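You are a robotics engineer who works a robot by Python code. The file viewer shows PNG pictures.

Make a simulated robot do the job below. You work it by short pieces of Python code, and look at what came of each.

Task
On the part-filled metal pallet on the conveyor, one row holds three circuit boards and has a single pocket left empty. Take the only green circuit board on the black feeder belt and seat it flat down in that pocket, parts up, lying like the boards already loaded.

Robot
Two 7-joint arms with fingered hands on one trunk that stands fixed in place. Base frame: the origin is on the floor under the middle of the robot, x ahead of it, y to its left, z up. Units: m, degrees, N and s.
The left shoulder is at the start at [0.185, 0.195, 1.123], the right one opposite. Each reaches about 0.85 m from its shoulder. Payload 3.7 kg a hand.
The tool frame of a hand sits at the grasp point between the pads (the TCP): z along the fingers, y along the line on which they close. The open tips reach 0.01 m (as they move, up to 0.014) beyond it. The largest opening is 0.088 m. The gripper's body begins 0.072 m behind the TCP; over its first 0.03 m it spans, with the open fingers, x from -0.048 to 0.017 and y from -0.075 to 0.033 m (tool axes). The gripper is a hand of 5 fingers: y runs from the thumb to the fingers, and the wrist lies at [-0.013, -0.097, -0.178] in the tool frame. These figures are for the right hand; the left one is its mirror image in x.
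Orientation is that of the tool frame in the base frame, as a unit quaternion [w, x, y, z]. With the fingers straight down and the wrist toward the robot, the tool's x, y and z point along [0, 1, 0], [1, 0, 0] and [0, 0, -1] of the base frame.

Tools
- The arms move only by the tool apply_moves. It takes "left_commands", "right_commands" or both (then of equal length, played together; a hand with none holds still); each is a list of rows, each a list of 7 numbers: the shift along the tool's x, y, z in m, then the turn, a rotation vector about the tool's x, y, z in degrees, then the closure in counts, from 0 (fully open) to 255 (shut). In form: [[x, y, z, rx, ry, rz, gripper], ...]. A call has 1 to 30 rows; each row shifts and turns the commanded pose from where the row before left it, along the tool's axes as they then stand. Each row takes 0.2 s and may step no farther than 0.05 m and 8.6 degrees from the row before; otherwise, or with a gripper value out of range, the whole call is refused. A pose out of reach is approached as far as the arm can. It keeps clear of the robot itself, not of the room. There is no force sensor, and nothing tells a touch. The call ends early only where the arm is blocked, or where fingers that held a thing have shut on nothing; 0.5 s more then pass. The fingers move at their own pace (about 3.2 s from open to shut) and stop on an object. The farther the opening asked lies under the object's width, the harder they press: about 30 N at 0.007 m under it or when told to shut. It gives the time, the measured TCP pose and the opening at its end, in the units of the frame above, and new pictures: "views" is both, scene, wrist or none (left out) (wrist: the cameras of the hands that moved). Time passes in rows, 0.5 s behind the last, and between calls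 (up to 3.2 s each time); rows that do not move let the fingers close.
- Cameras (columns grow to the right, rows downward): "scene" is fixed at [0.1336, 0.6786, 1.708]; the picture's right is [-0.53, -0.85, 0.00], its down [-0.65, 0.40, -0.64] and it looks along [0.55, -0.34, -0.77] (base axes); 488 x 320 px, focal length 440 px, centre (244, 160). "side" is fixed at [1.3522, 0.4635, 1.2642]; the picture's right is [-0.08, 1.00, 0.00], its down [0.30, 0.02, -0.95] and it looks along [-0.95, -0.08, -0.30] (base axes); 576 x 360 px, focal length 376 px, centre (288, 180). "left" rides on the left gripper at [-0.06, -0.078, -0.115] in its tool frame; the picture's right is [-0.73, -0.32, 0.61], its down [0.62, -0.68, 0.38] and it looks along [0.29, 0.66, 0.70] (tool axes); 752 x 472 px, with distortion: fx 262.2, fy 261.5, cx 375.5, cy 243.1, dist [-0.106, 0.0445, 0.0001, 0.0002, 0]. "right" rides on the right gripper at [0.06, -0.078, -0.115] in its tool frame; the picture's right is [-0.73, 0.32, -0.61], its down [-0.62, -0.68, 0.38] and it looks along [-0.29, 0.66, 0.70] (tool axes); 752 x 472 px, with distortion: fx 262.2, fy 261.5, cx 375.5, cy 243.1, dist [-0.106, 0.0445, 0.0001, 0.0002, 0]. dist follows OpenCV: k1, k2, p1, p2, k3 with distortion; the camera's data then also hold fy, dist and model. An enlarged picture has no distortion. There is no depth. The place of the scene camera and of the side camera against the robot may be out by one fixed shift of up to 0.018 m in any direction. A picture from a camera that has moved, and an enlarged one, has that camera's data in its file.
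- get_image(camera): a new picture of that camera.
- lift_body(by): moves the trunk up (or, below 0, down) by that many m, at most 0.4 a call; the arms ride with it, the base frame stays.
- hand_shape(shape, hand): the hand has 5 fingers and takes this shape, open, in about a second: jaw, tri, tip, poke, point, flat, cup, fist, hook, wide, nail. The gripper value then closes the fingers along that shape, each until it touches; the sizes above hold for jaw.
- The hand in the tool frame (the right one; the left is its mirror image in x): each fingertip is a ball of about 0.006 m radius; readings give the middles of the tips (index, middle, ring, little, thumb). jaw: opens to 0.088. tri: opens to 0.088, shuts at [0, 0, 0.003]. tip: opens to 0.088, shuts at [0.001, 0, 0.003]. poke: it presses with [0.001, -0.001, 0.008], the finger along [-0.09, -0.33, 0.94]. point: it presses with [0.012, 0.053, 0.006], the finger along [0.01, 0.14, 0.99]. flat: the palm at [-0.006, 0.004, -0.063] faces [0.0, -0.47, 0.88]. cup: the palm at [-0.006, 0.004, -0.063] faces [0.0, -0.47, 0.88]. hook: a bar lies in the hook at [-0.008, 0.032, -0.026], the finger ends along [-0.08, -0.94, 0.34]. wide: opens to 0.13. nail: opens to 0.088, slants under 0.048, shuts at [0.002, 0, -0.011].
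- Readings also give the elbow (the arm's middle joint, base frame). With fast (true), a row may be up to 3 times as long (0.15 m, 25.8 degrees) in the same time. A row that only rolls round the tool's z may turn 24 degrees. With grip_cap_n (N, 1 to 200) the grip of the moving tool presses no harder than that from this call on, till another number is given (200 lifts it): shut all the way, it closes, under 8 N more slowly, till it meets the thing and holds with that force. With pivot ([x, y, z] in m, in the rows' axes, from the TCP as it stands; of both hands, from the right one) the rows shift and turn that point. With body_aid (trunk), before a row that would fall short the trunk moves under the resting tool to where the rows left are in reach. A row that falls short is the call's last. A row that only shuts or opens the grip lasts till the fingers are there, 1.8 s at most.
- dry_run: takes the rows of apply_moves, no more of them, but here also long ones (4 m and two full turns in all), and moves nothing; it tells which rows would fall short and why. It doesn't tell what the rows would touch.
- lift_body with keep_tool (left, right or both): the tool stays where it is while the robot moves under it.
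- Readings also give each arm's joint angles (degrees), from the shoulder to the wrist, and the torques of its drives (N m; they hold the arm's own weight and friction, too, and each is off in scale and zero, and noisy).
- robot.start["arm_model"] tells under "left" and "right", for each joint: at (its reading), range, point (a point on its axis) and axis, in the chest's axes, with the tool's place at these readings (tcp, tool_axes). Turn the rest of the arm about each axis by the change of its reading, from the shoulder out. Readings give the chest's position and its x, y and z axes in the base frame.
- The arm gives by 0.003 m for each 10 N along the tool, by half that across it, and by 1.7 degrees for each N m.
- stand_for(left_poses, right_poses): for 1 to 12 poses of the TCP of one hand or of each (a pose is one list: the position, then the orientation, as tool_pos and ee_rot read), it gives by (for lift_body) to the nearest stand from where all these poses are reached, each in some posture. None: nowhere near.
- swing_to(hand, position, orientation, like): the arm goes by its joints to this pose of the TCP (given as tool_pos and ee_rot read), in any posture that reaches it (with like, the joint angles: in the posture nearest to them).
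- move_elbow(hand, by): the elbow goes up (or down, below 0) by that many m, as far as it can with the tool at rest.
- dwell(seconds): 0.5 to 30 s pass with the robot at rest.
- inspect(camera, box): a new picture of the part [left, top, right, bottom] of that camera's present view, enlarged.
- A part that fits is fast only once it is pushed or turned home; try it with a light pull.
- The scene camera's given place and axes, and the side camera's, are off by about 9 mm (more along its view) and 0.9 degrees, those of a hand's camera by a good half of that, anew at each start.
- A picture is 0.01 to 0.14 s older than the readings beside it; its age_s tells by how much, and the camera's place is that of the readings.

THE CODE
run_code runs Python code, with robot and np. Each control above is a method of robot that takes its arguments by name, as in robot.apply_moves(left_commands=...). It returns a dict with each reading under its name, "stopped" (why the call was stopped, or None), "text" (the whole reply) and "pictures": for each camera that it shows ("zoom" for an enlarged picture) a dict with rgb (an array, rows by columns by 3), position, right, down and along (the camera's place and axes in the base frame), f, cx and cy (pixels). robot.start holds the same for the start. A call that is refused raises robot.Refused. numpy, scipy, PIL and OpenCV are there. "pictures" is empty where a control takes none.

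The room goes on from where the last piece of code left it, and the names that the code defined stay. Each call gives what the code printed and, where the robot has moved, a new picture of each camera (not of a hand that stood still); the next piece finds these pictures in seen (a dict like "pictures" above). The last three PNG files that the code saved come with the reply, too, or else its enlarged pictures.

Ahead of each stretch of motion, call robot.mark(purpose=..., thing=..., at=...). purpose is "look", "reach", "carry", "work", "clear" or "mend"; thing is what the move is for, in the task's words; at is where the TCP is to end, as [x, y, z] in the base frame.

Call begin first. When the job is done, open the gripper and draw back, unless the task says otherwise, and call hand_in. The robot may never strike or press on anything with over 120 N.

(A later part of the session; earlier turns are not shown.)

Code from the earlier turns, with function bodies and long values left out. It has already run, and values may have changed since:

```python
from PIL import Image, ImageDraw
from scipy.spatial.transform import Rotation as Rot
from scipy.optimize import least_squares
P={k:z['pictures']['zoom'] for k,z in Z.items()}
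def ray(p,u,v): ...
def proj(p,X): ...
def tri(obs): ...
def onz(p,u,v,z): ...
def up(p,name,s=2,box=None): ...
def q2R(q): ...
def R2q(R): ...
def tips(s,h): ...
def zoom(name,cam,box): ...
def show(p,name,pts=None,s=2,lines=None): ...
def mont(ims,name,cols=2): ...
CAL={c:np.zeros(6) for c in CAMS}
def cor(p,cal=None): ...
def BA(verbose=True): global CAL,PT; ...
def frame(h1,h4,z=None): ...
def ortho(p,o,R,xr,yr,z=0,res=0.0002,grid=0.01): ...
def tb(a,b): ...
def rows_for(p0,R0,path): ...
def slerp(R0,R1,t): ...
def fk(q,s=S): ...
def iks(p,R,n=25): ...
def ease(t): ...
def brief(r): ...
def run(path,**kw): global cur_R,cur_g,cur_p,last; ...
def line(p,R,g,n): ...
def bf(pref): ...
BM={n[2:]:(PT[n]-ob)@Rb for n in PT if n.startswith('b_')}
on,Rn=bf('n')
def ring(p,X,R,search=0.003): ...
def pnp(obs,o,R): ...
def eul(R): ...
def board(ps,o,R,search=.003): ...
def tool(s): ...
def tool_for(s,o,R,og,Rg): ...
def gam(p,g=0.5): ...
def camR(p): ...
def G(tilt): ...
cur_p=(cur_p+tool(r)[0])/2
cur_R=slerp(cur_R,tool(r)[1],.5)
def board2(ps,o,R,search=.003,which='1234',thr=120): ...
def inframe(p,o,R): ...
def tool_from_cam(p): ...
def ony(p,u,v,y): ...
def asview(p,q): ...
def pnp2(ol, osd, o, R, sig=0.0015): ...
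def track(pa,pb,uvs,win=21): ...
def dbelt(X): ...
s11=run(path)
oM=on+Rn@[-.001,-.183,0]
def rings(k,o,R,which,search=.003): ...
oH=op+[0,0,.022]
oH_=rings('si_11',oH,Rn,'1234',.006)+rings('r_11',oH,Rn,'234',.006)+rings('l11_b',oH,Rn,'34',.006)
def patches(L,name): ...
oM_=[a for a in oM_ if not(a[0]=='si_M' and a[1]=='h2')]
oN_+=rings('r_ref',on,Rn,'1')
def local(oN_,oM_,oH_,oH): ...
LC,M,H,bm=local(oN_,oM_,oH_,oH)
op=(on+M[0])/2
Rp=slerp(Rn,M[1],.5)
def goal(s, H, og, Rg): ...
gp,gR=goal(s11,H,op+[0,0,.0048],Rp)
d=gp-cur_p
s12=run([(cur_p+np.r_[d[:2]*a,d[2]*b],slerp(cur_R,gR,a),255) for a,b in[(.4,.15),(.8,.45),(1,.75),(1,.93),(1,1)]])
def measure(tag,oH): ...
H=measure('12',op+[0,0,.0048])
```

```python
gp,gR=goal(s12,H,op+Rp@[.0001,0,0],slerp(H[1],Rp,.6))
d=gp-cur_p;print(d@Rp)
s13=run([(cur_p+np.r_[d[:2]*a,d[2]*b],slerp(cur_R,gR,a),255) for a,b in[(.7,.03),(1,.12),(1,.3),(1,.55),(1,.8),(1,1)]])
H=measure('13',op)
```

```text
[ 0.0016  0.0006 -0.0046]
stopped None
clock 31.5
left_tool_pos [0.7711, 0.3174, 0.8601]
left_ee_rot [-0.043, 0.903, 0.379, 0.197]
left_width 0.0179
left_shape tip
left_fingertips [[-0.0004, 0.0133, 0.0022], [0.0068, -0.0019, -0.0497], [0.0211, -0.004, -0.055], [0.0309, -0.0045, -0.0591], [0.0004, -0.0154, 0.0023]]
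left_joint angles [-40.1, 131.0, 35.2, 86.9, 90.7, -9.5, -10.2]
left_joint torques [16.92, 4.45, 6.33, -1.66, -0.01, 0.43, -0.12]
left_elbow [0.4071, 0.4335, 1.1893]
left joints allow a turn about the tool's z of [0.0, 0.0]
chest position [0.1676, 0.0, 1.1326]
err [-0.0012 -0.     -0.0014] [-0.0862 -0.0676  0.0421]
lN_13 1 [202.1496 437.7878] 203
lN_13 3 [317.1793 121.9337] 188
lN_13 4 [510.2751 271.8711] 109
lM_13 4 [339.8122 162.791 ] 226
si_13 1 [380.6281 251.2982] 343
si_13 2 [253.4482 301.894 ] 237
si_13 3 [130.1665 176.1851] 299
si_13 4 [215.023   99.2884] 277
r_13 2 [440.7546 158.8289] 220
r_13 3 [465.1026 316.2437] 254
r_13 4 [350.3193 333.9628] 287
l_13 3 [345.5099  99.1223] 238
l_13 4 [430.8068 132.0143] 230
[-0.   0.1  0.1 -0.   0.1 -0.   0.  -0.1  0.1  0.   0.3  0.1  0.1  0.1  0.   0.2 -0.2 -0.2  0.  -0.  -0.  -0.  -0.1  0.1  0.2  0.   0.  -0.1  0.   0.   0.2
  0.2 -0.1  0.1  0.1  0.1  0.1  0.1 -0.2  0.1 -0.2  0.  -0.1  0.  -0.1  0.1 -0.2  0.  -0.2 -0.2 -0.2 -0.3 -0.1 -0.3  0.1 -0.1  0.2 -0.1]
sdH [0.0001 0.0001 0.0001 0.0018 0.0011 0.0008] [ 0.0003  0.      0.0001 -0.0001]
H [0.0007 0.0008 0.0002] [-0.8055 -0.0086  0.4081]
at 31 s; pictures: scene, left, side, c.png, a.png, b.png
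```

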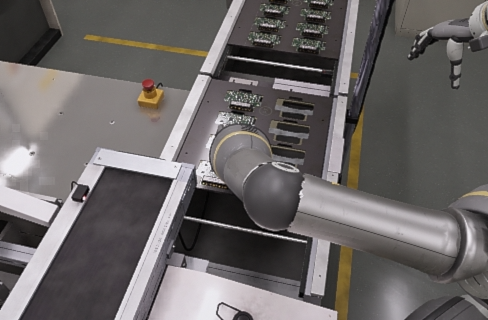

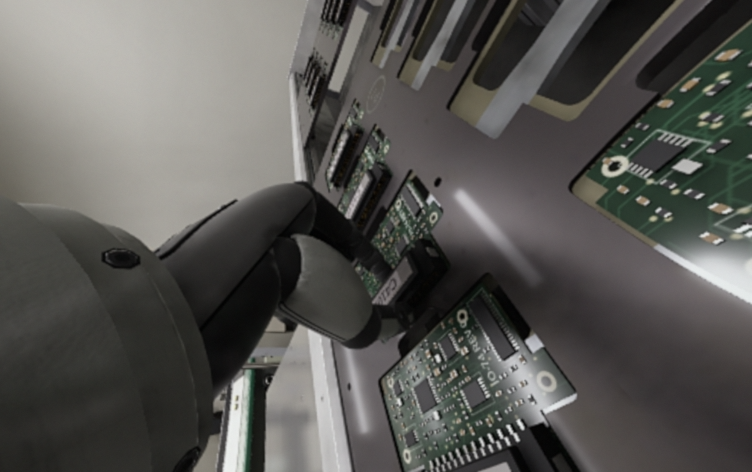

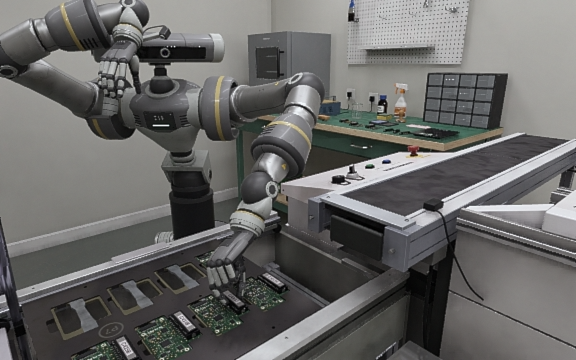

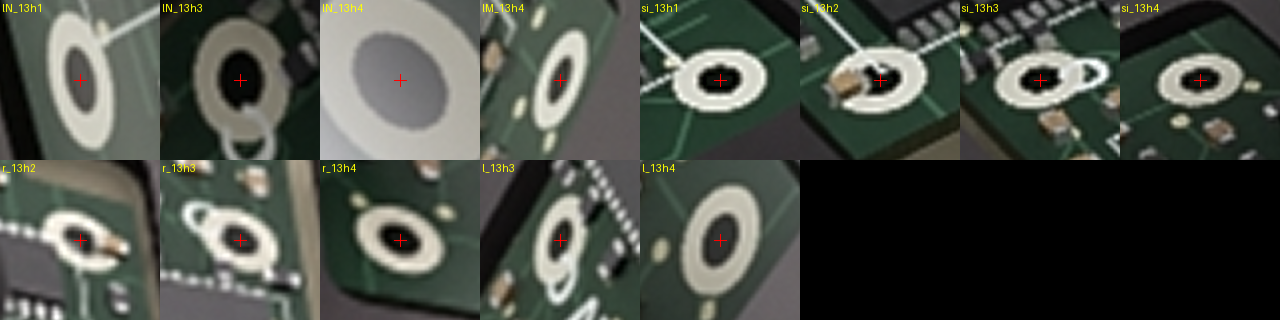

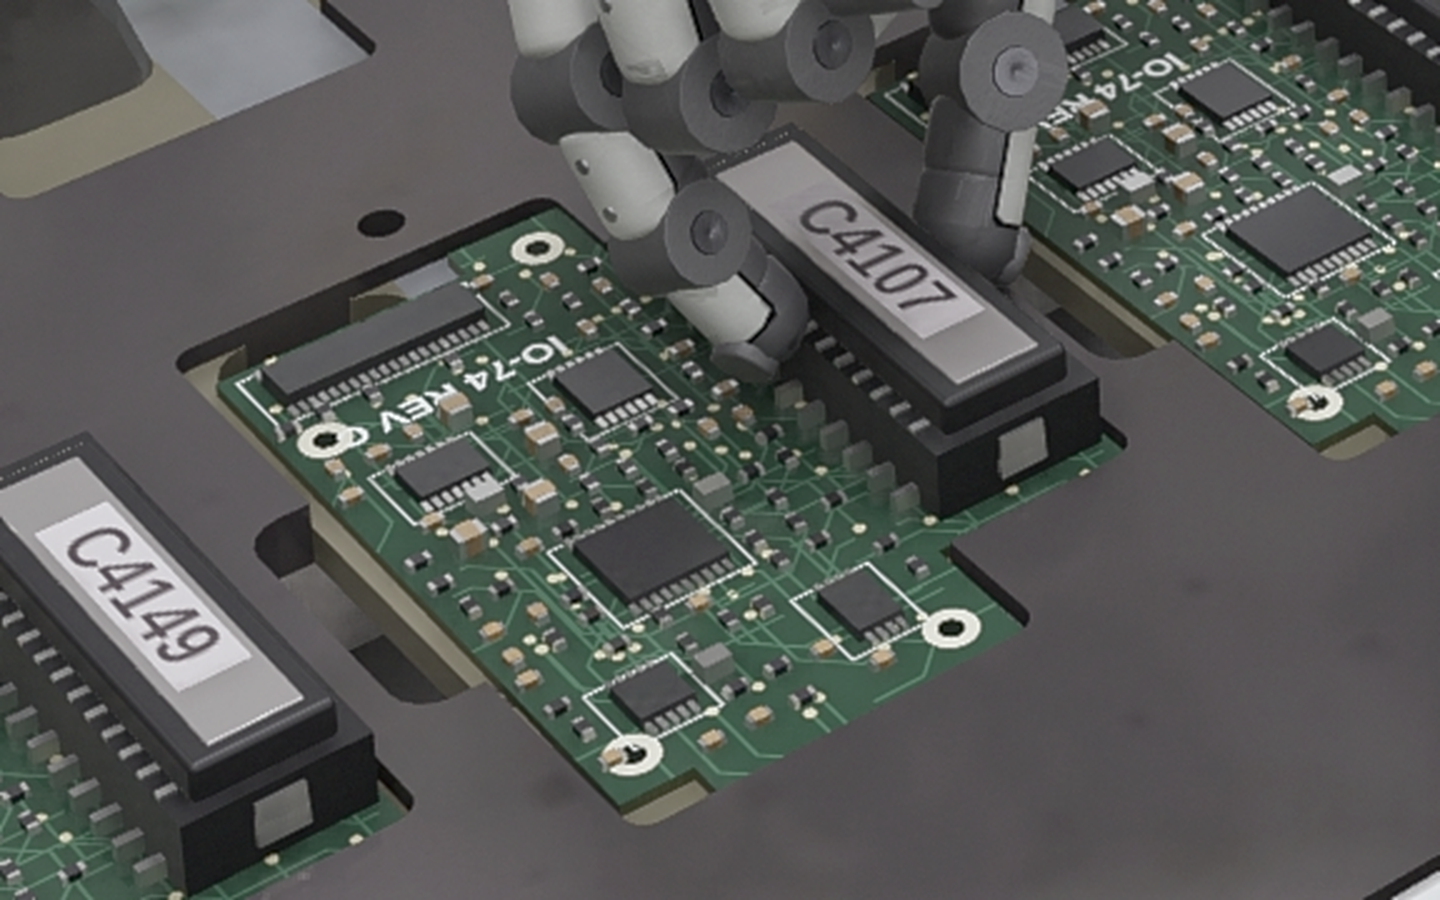

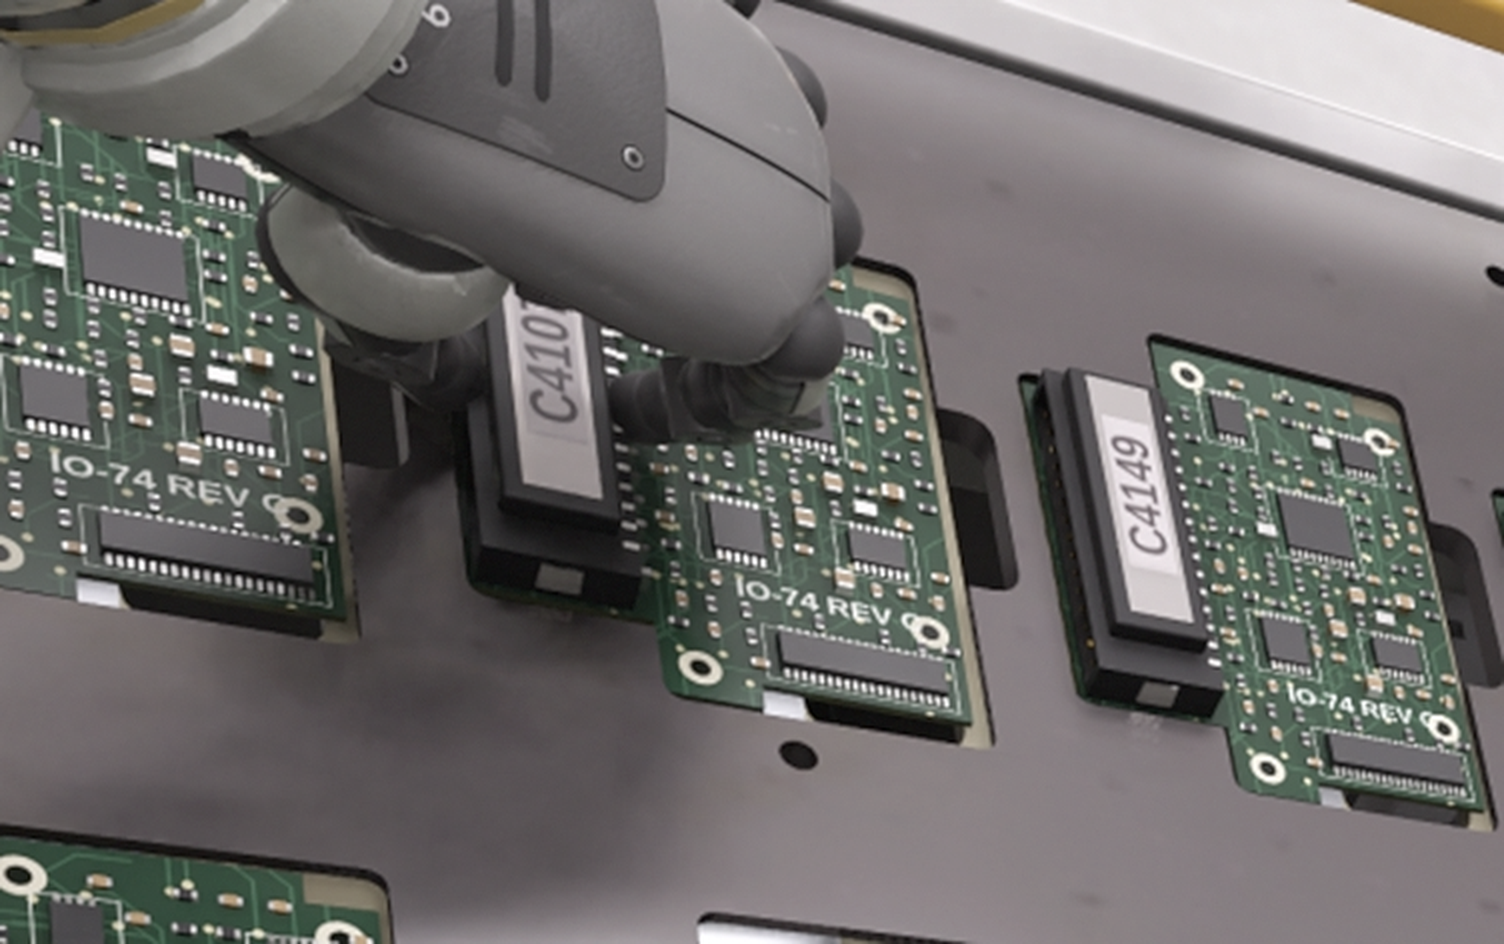

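```python
out=cur_p+np.array([-.015,-.035,.16])
robot.mark(purpose='clear',thing='green circuit board seated in the pocket',at=[float(a) for a in out])
s14=run([(cur_p,cur_R,155)])
H=measure('14',op)
print((tips(s14,'left')[[0,4]]-H[0])@H[1])
```

```text
stopped None
clock 33.2
left_tool_pos [0.7711, 0.3175, 0.8601]
left_ee_rot [-0.043, 0.903, 0.379, 0.197]
left_width 0.0353
left_shape tip
left_fingertips [[-0.0005, 0.0231, 0.0029], [0.0067, -0.0025, -0.0401], [0.0207, -0.0063, -0.0464], [0.0313, -0.0066, -0.0532], [-0.0004, -0.0249, 0.0018]]
left_joint angles [-40.1, 131.0, 35.2, 86.9, 90.8, -9.5, -10.2]
left_joint torques [17.11, 4.43, 6.63, -1.99, -0.11, 0.63, -0.07]
left_elbow [0.4071, 0.4335, 1.1893]
left joints allow a turn about the tool's z of [0.0, 0.0]
chest position [0.1677, 0.0, 1.1325]
err [-0.0012  0.0001 -0.0014] [-0.0862 -0.0676  0.0421]
lN_14 1 [202.1729 437.6204] 218
lN_14 3 [317.1261 121.6077] 189
lN_14 4 [510.3279 271.1781] 118
lM_14 4 [339.759  162.6548] 214
si_14 1 [379.8809 252.9625] 340
si_14 2 [252.4904 302.4612] 241
si_14 3 [130.0109 176.3928] 309
si_14 4 [214.6077 100.2983] 182
r_14 2 [441.727  158.8016] 217
r_14 3 [465.4079 316.124 ] 251
r_14 4 [350.1212 333.7554] 285
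l_14 3 [345.4666  98.704 ] 234
l_14 4 [431.1368 132.502 ] 220
[-0.   0.1  0.2 -0.  -0.  -0.   0.  -0.1  0.  -0.   0.2  0.1  0.   0.1  0.1  0.2 -0.2 -0.2  0.  -0.   0.1  0.  -0.1  0.1  0.2  0.   0.  -0.1 -0.  -0.   0.2
  0.1 -0.1  0.1  0.1  0.   0.1  0.  -0.   0.1 -0.2 -0.  -0.2  0.1 -0.3  0.1  0.2  0.  -0.3 -0.1 -0.3 -0.3 -0.1 -0.1 -0.1  0.1  0.1 -0.2]
sdH [0.0001 0.0001 0.0001 0.0018 0.0011 0.0008] [ 0.0003  0.      0.0001 -0.0001]
H [ 0.0008  0.0006 -0.    ] [-0.9943 -0.0231  0.0287]
[[-0.0044 -0.0033  0.0104]
 [-0.0052  0.0446  0.008 ]]
at 33 s; pictures: scene, left, side, c.png, a.png, b.png
```

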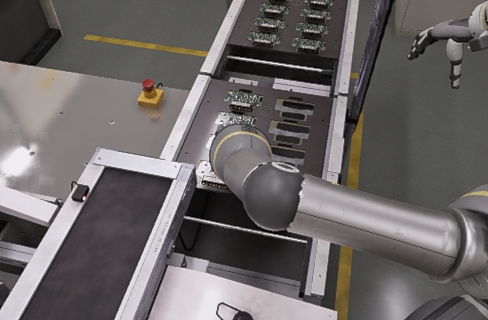

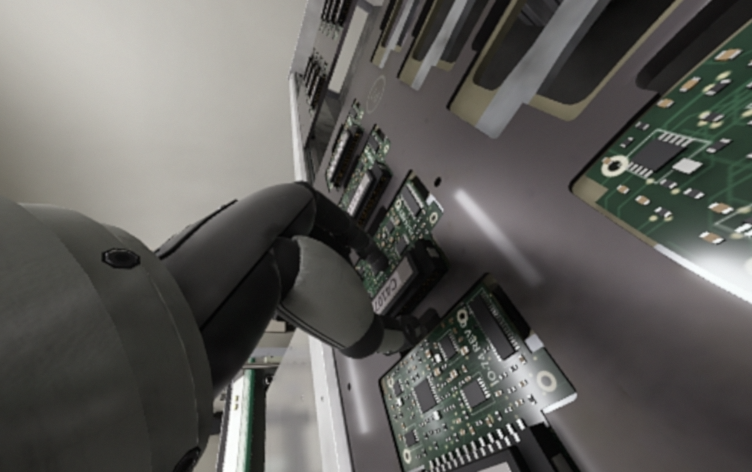

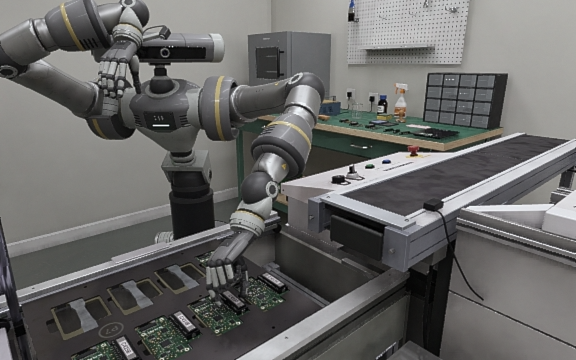

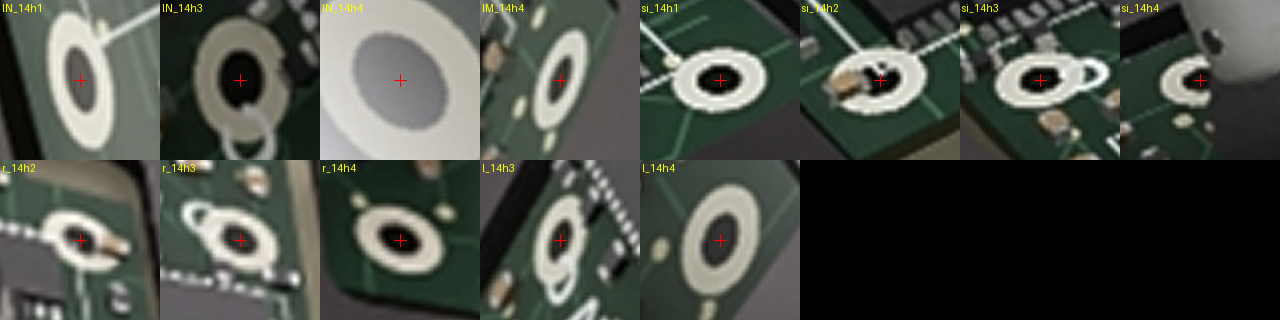

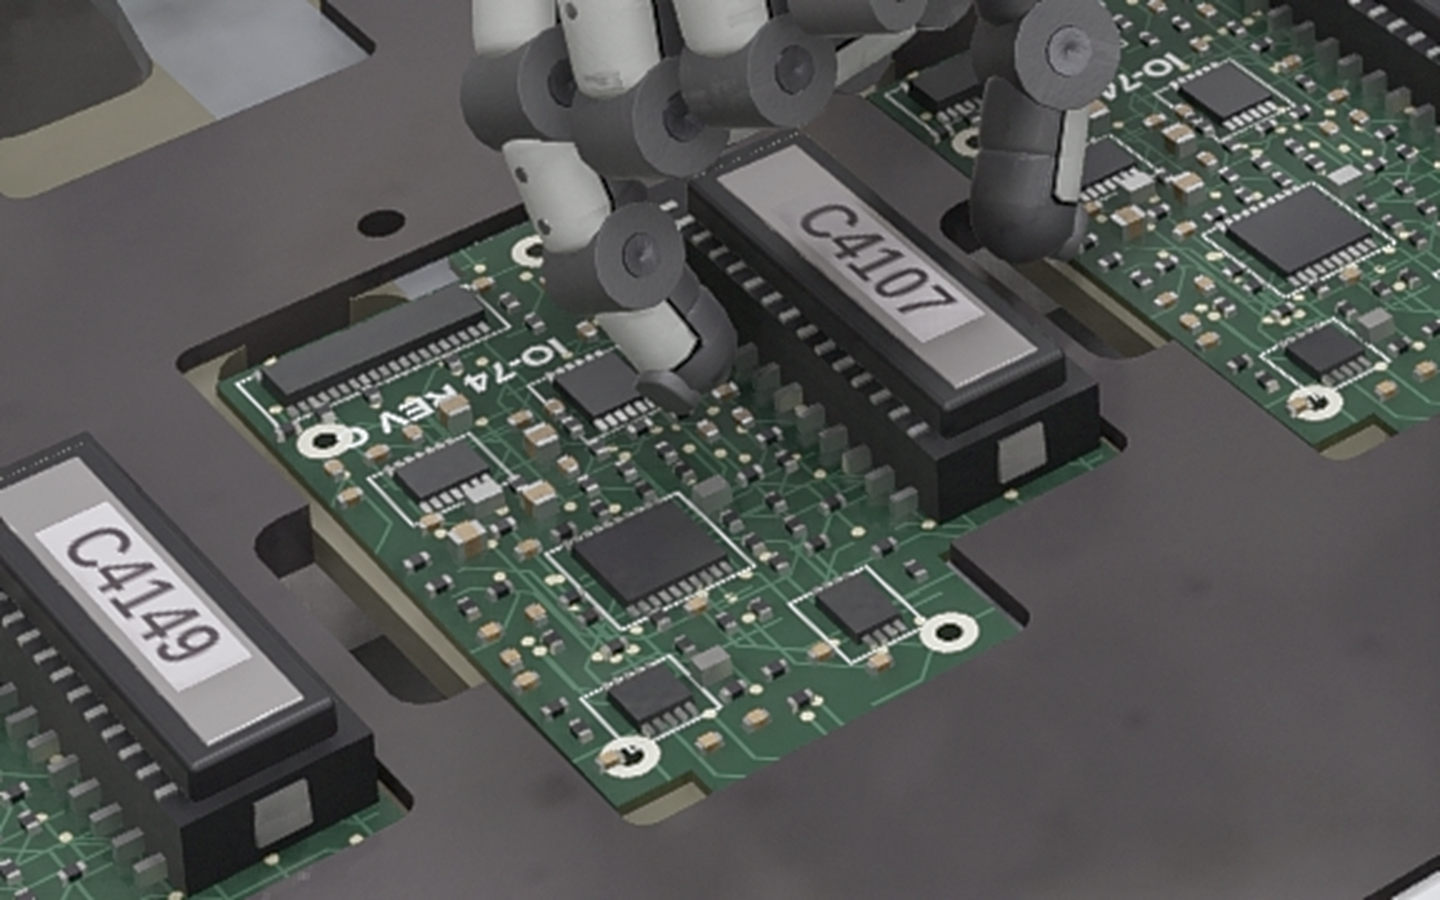

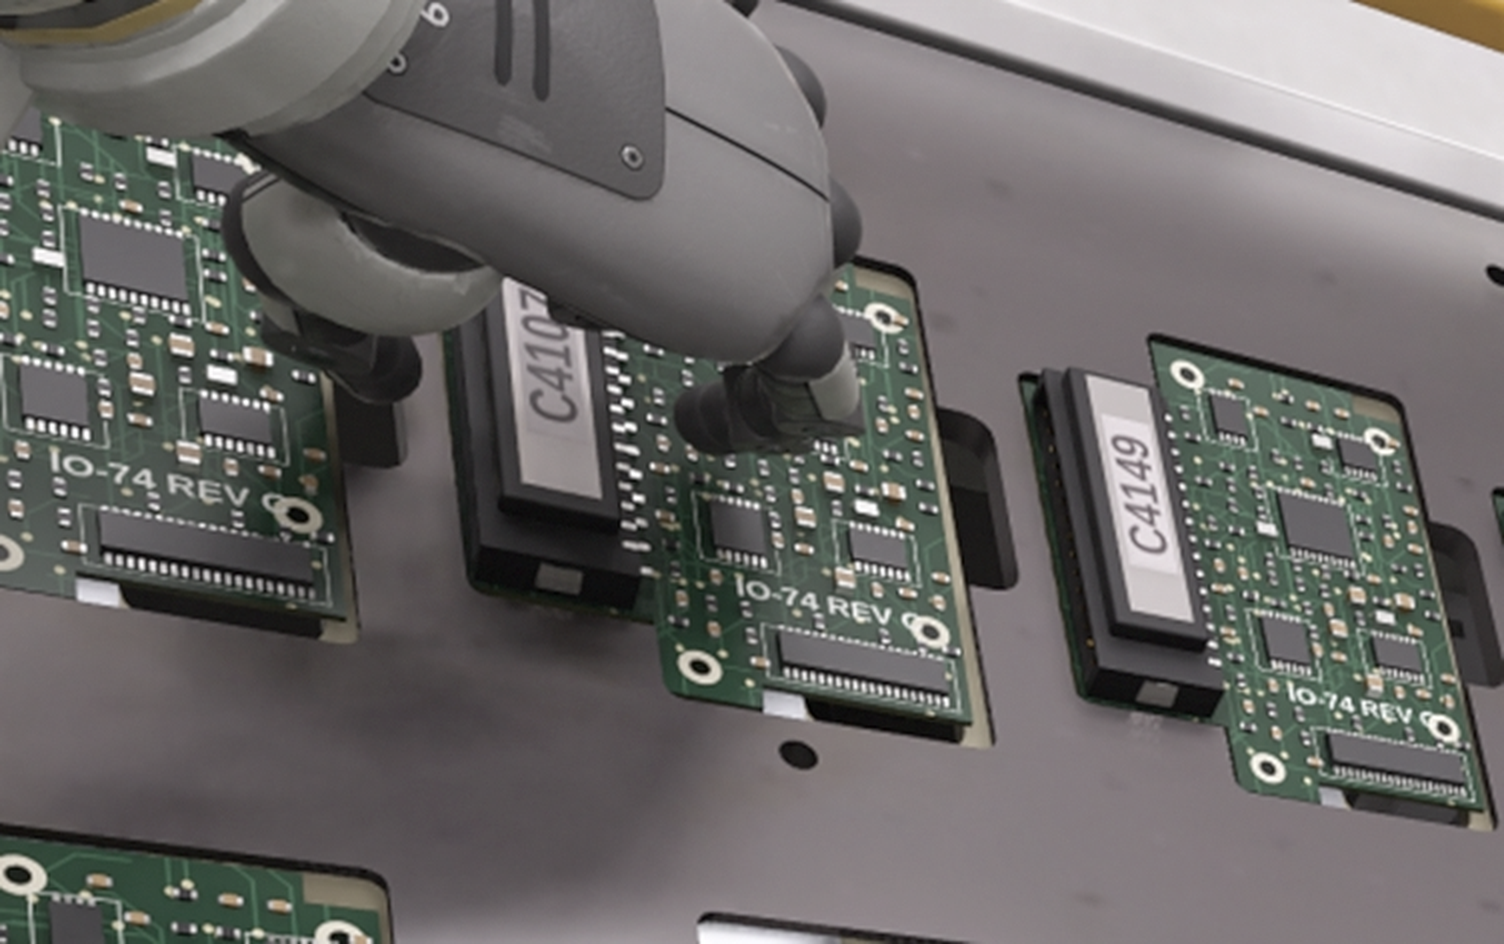

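```python
d=out-cur_p
path=[(cur_p+np.r_[d[:2]*ease(t)**2,d[2]*ease(t)],cur_R,155 if t<.25 else max(0,155*(1-(t-.2)/.6))) for t in np.arange(1,12)/11]
r=robot.dry_run(left_commands=rows_for(cur_p,cur_R,path));print(r['text'])
if r['text'].startswith('every row'):
    s15=run(path)
    zoom('si_f','side',[175,281,271,341]);zoom('si_fw','side',[60,235,300,360])
    ob_=[(cor(k,LC),bm[n],uv) for k,n,uv in rings('si_f',op,Rp,'1234')]
    o,R,e=pnp(ob_,H[0],H[1]);print((o-op)@Rp,eul(Rp.T@R),e)
    show(gam(P['si_f'],.7),'a.png',None,2);show(gam(P['si_fw'],.7),'b.png',None,2)
```

```text
every row is in reach
left fingertips at the last pose, as now bent (base frame): [[0.774, 0.267, 1.02], [0.746, 0.281, 1.061], [0.751, 0.29, 1.072], [0.755, 0.296, 1.082], [0.741, 0.3, 1.018]]
stopped None
clock 35.9
left_tool_pos [0.757, 0.2806, 1.0219]
left_ee_rot [-0.043, 0.903, 0.379, 0.197]
left_width 0.0821
left_shape tip
left_fingertips [[0.0001, 0.049, 0.0018], [0.0067, -0.0025, -0.0401], [0.0207, -0.0063, -0.0464], [0.031, -0.0068, -0.0518], [0.0009, -0.0491, 0.0007]]
left_joint angles [-20.7, 128.7, 40.0, 95.6, 99.5, -29.1, -12.7]
left_joint torques [15.36, 6.89, 7.44, -2.6, -0.15, 0.68, -0.13]
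left_elbow [0.3646, 0.4434, 1.2583]
left joints allow a turn about the tool's z of [90.0, 0.0]
chest position [0.1677, 0.0, 1.1325]
err [-0.0003 -0.0018  0.0004] [-0.0862 -0.0676  0.0421]
si_f 1 [379.9025 252.9369] 308
si_f 2 [252.6376 302.4693] 229
si_f 3 [130.0117 176.3957] 309
si_f 4 [215.4191 100.2192] 306
[0.001  0.0005 0.0001] [-1.0252 -0.0151  0.0203] [ 0.06 -0.03 -0.07  0.04  0.09 -0.04 -0.07  0.03]
at 36 s; pictures: scene, left, side, a.png, b.png
```

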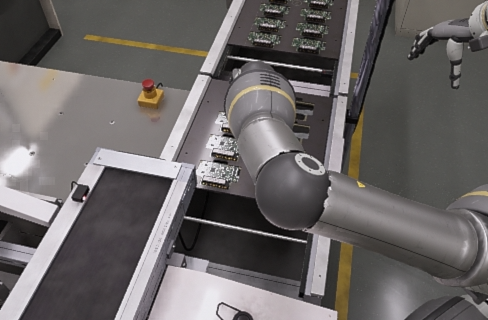

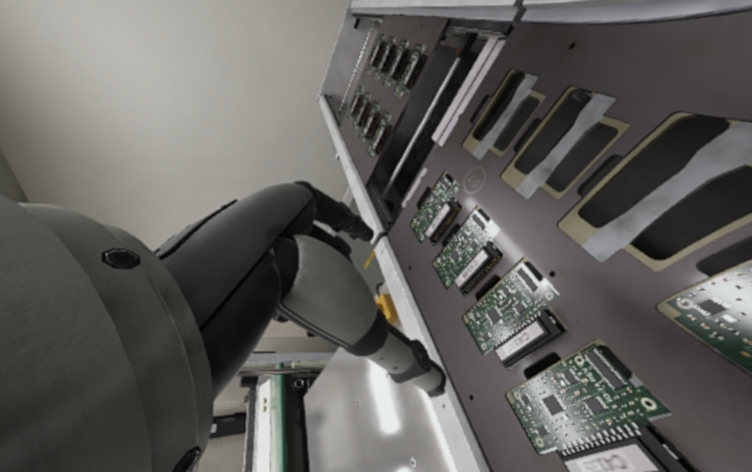

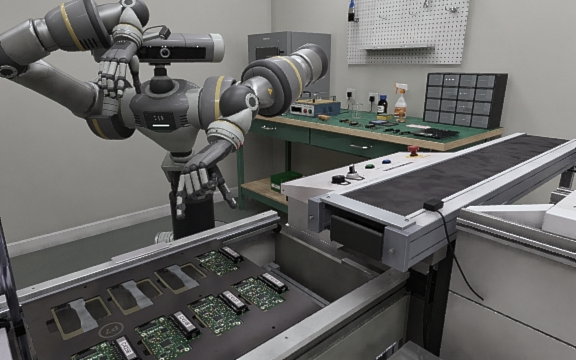

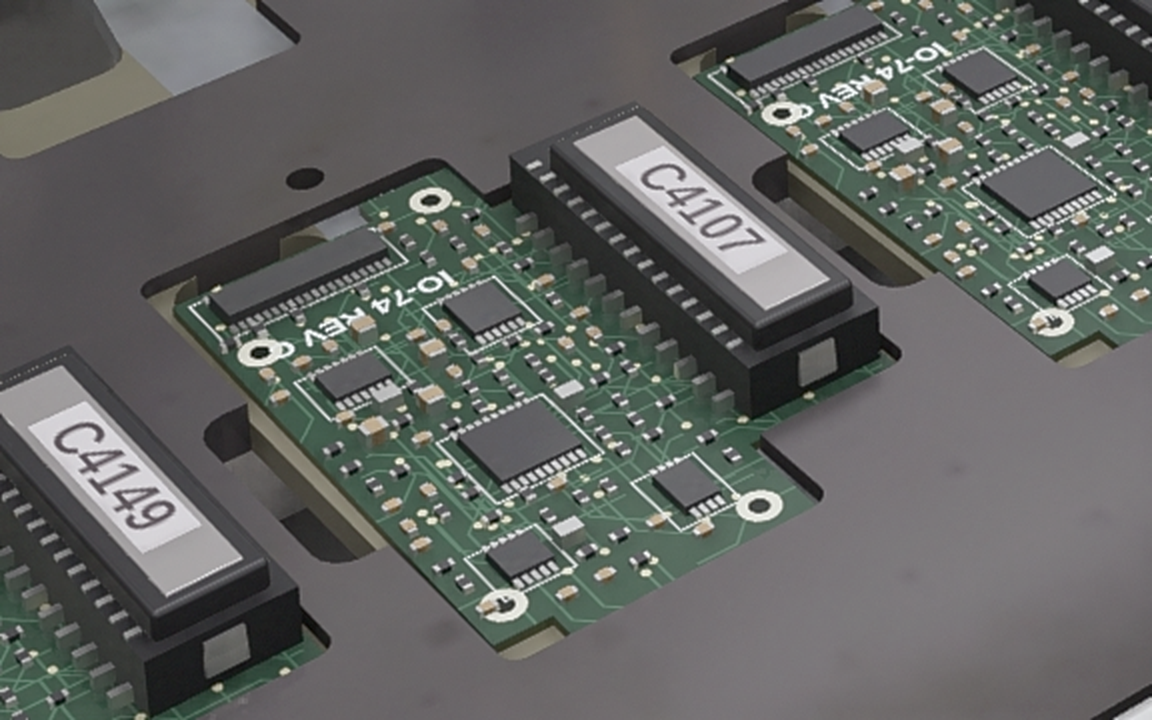

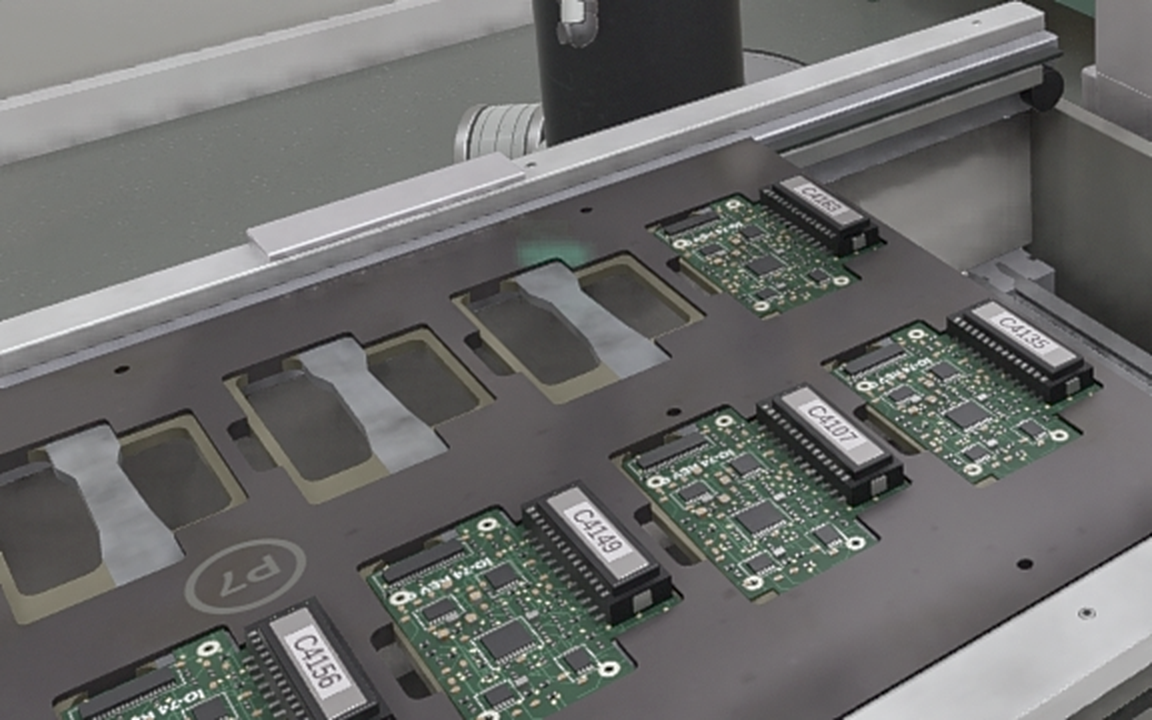

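Request:
hand_in()

```text
Handed in.
```

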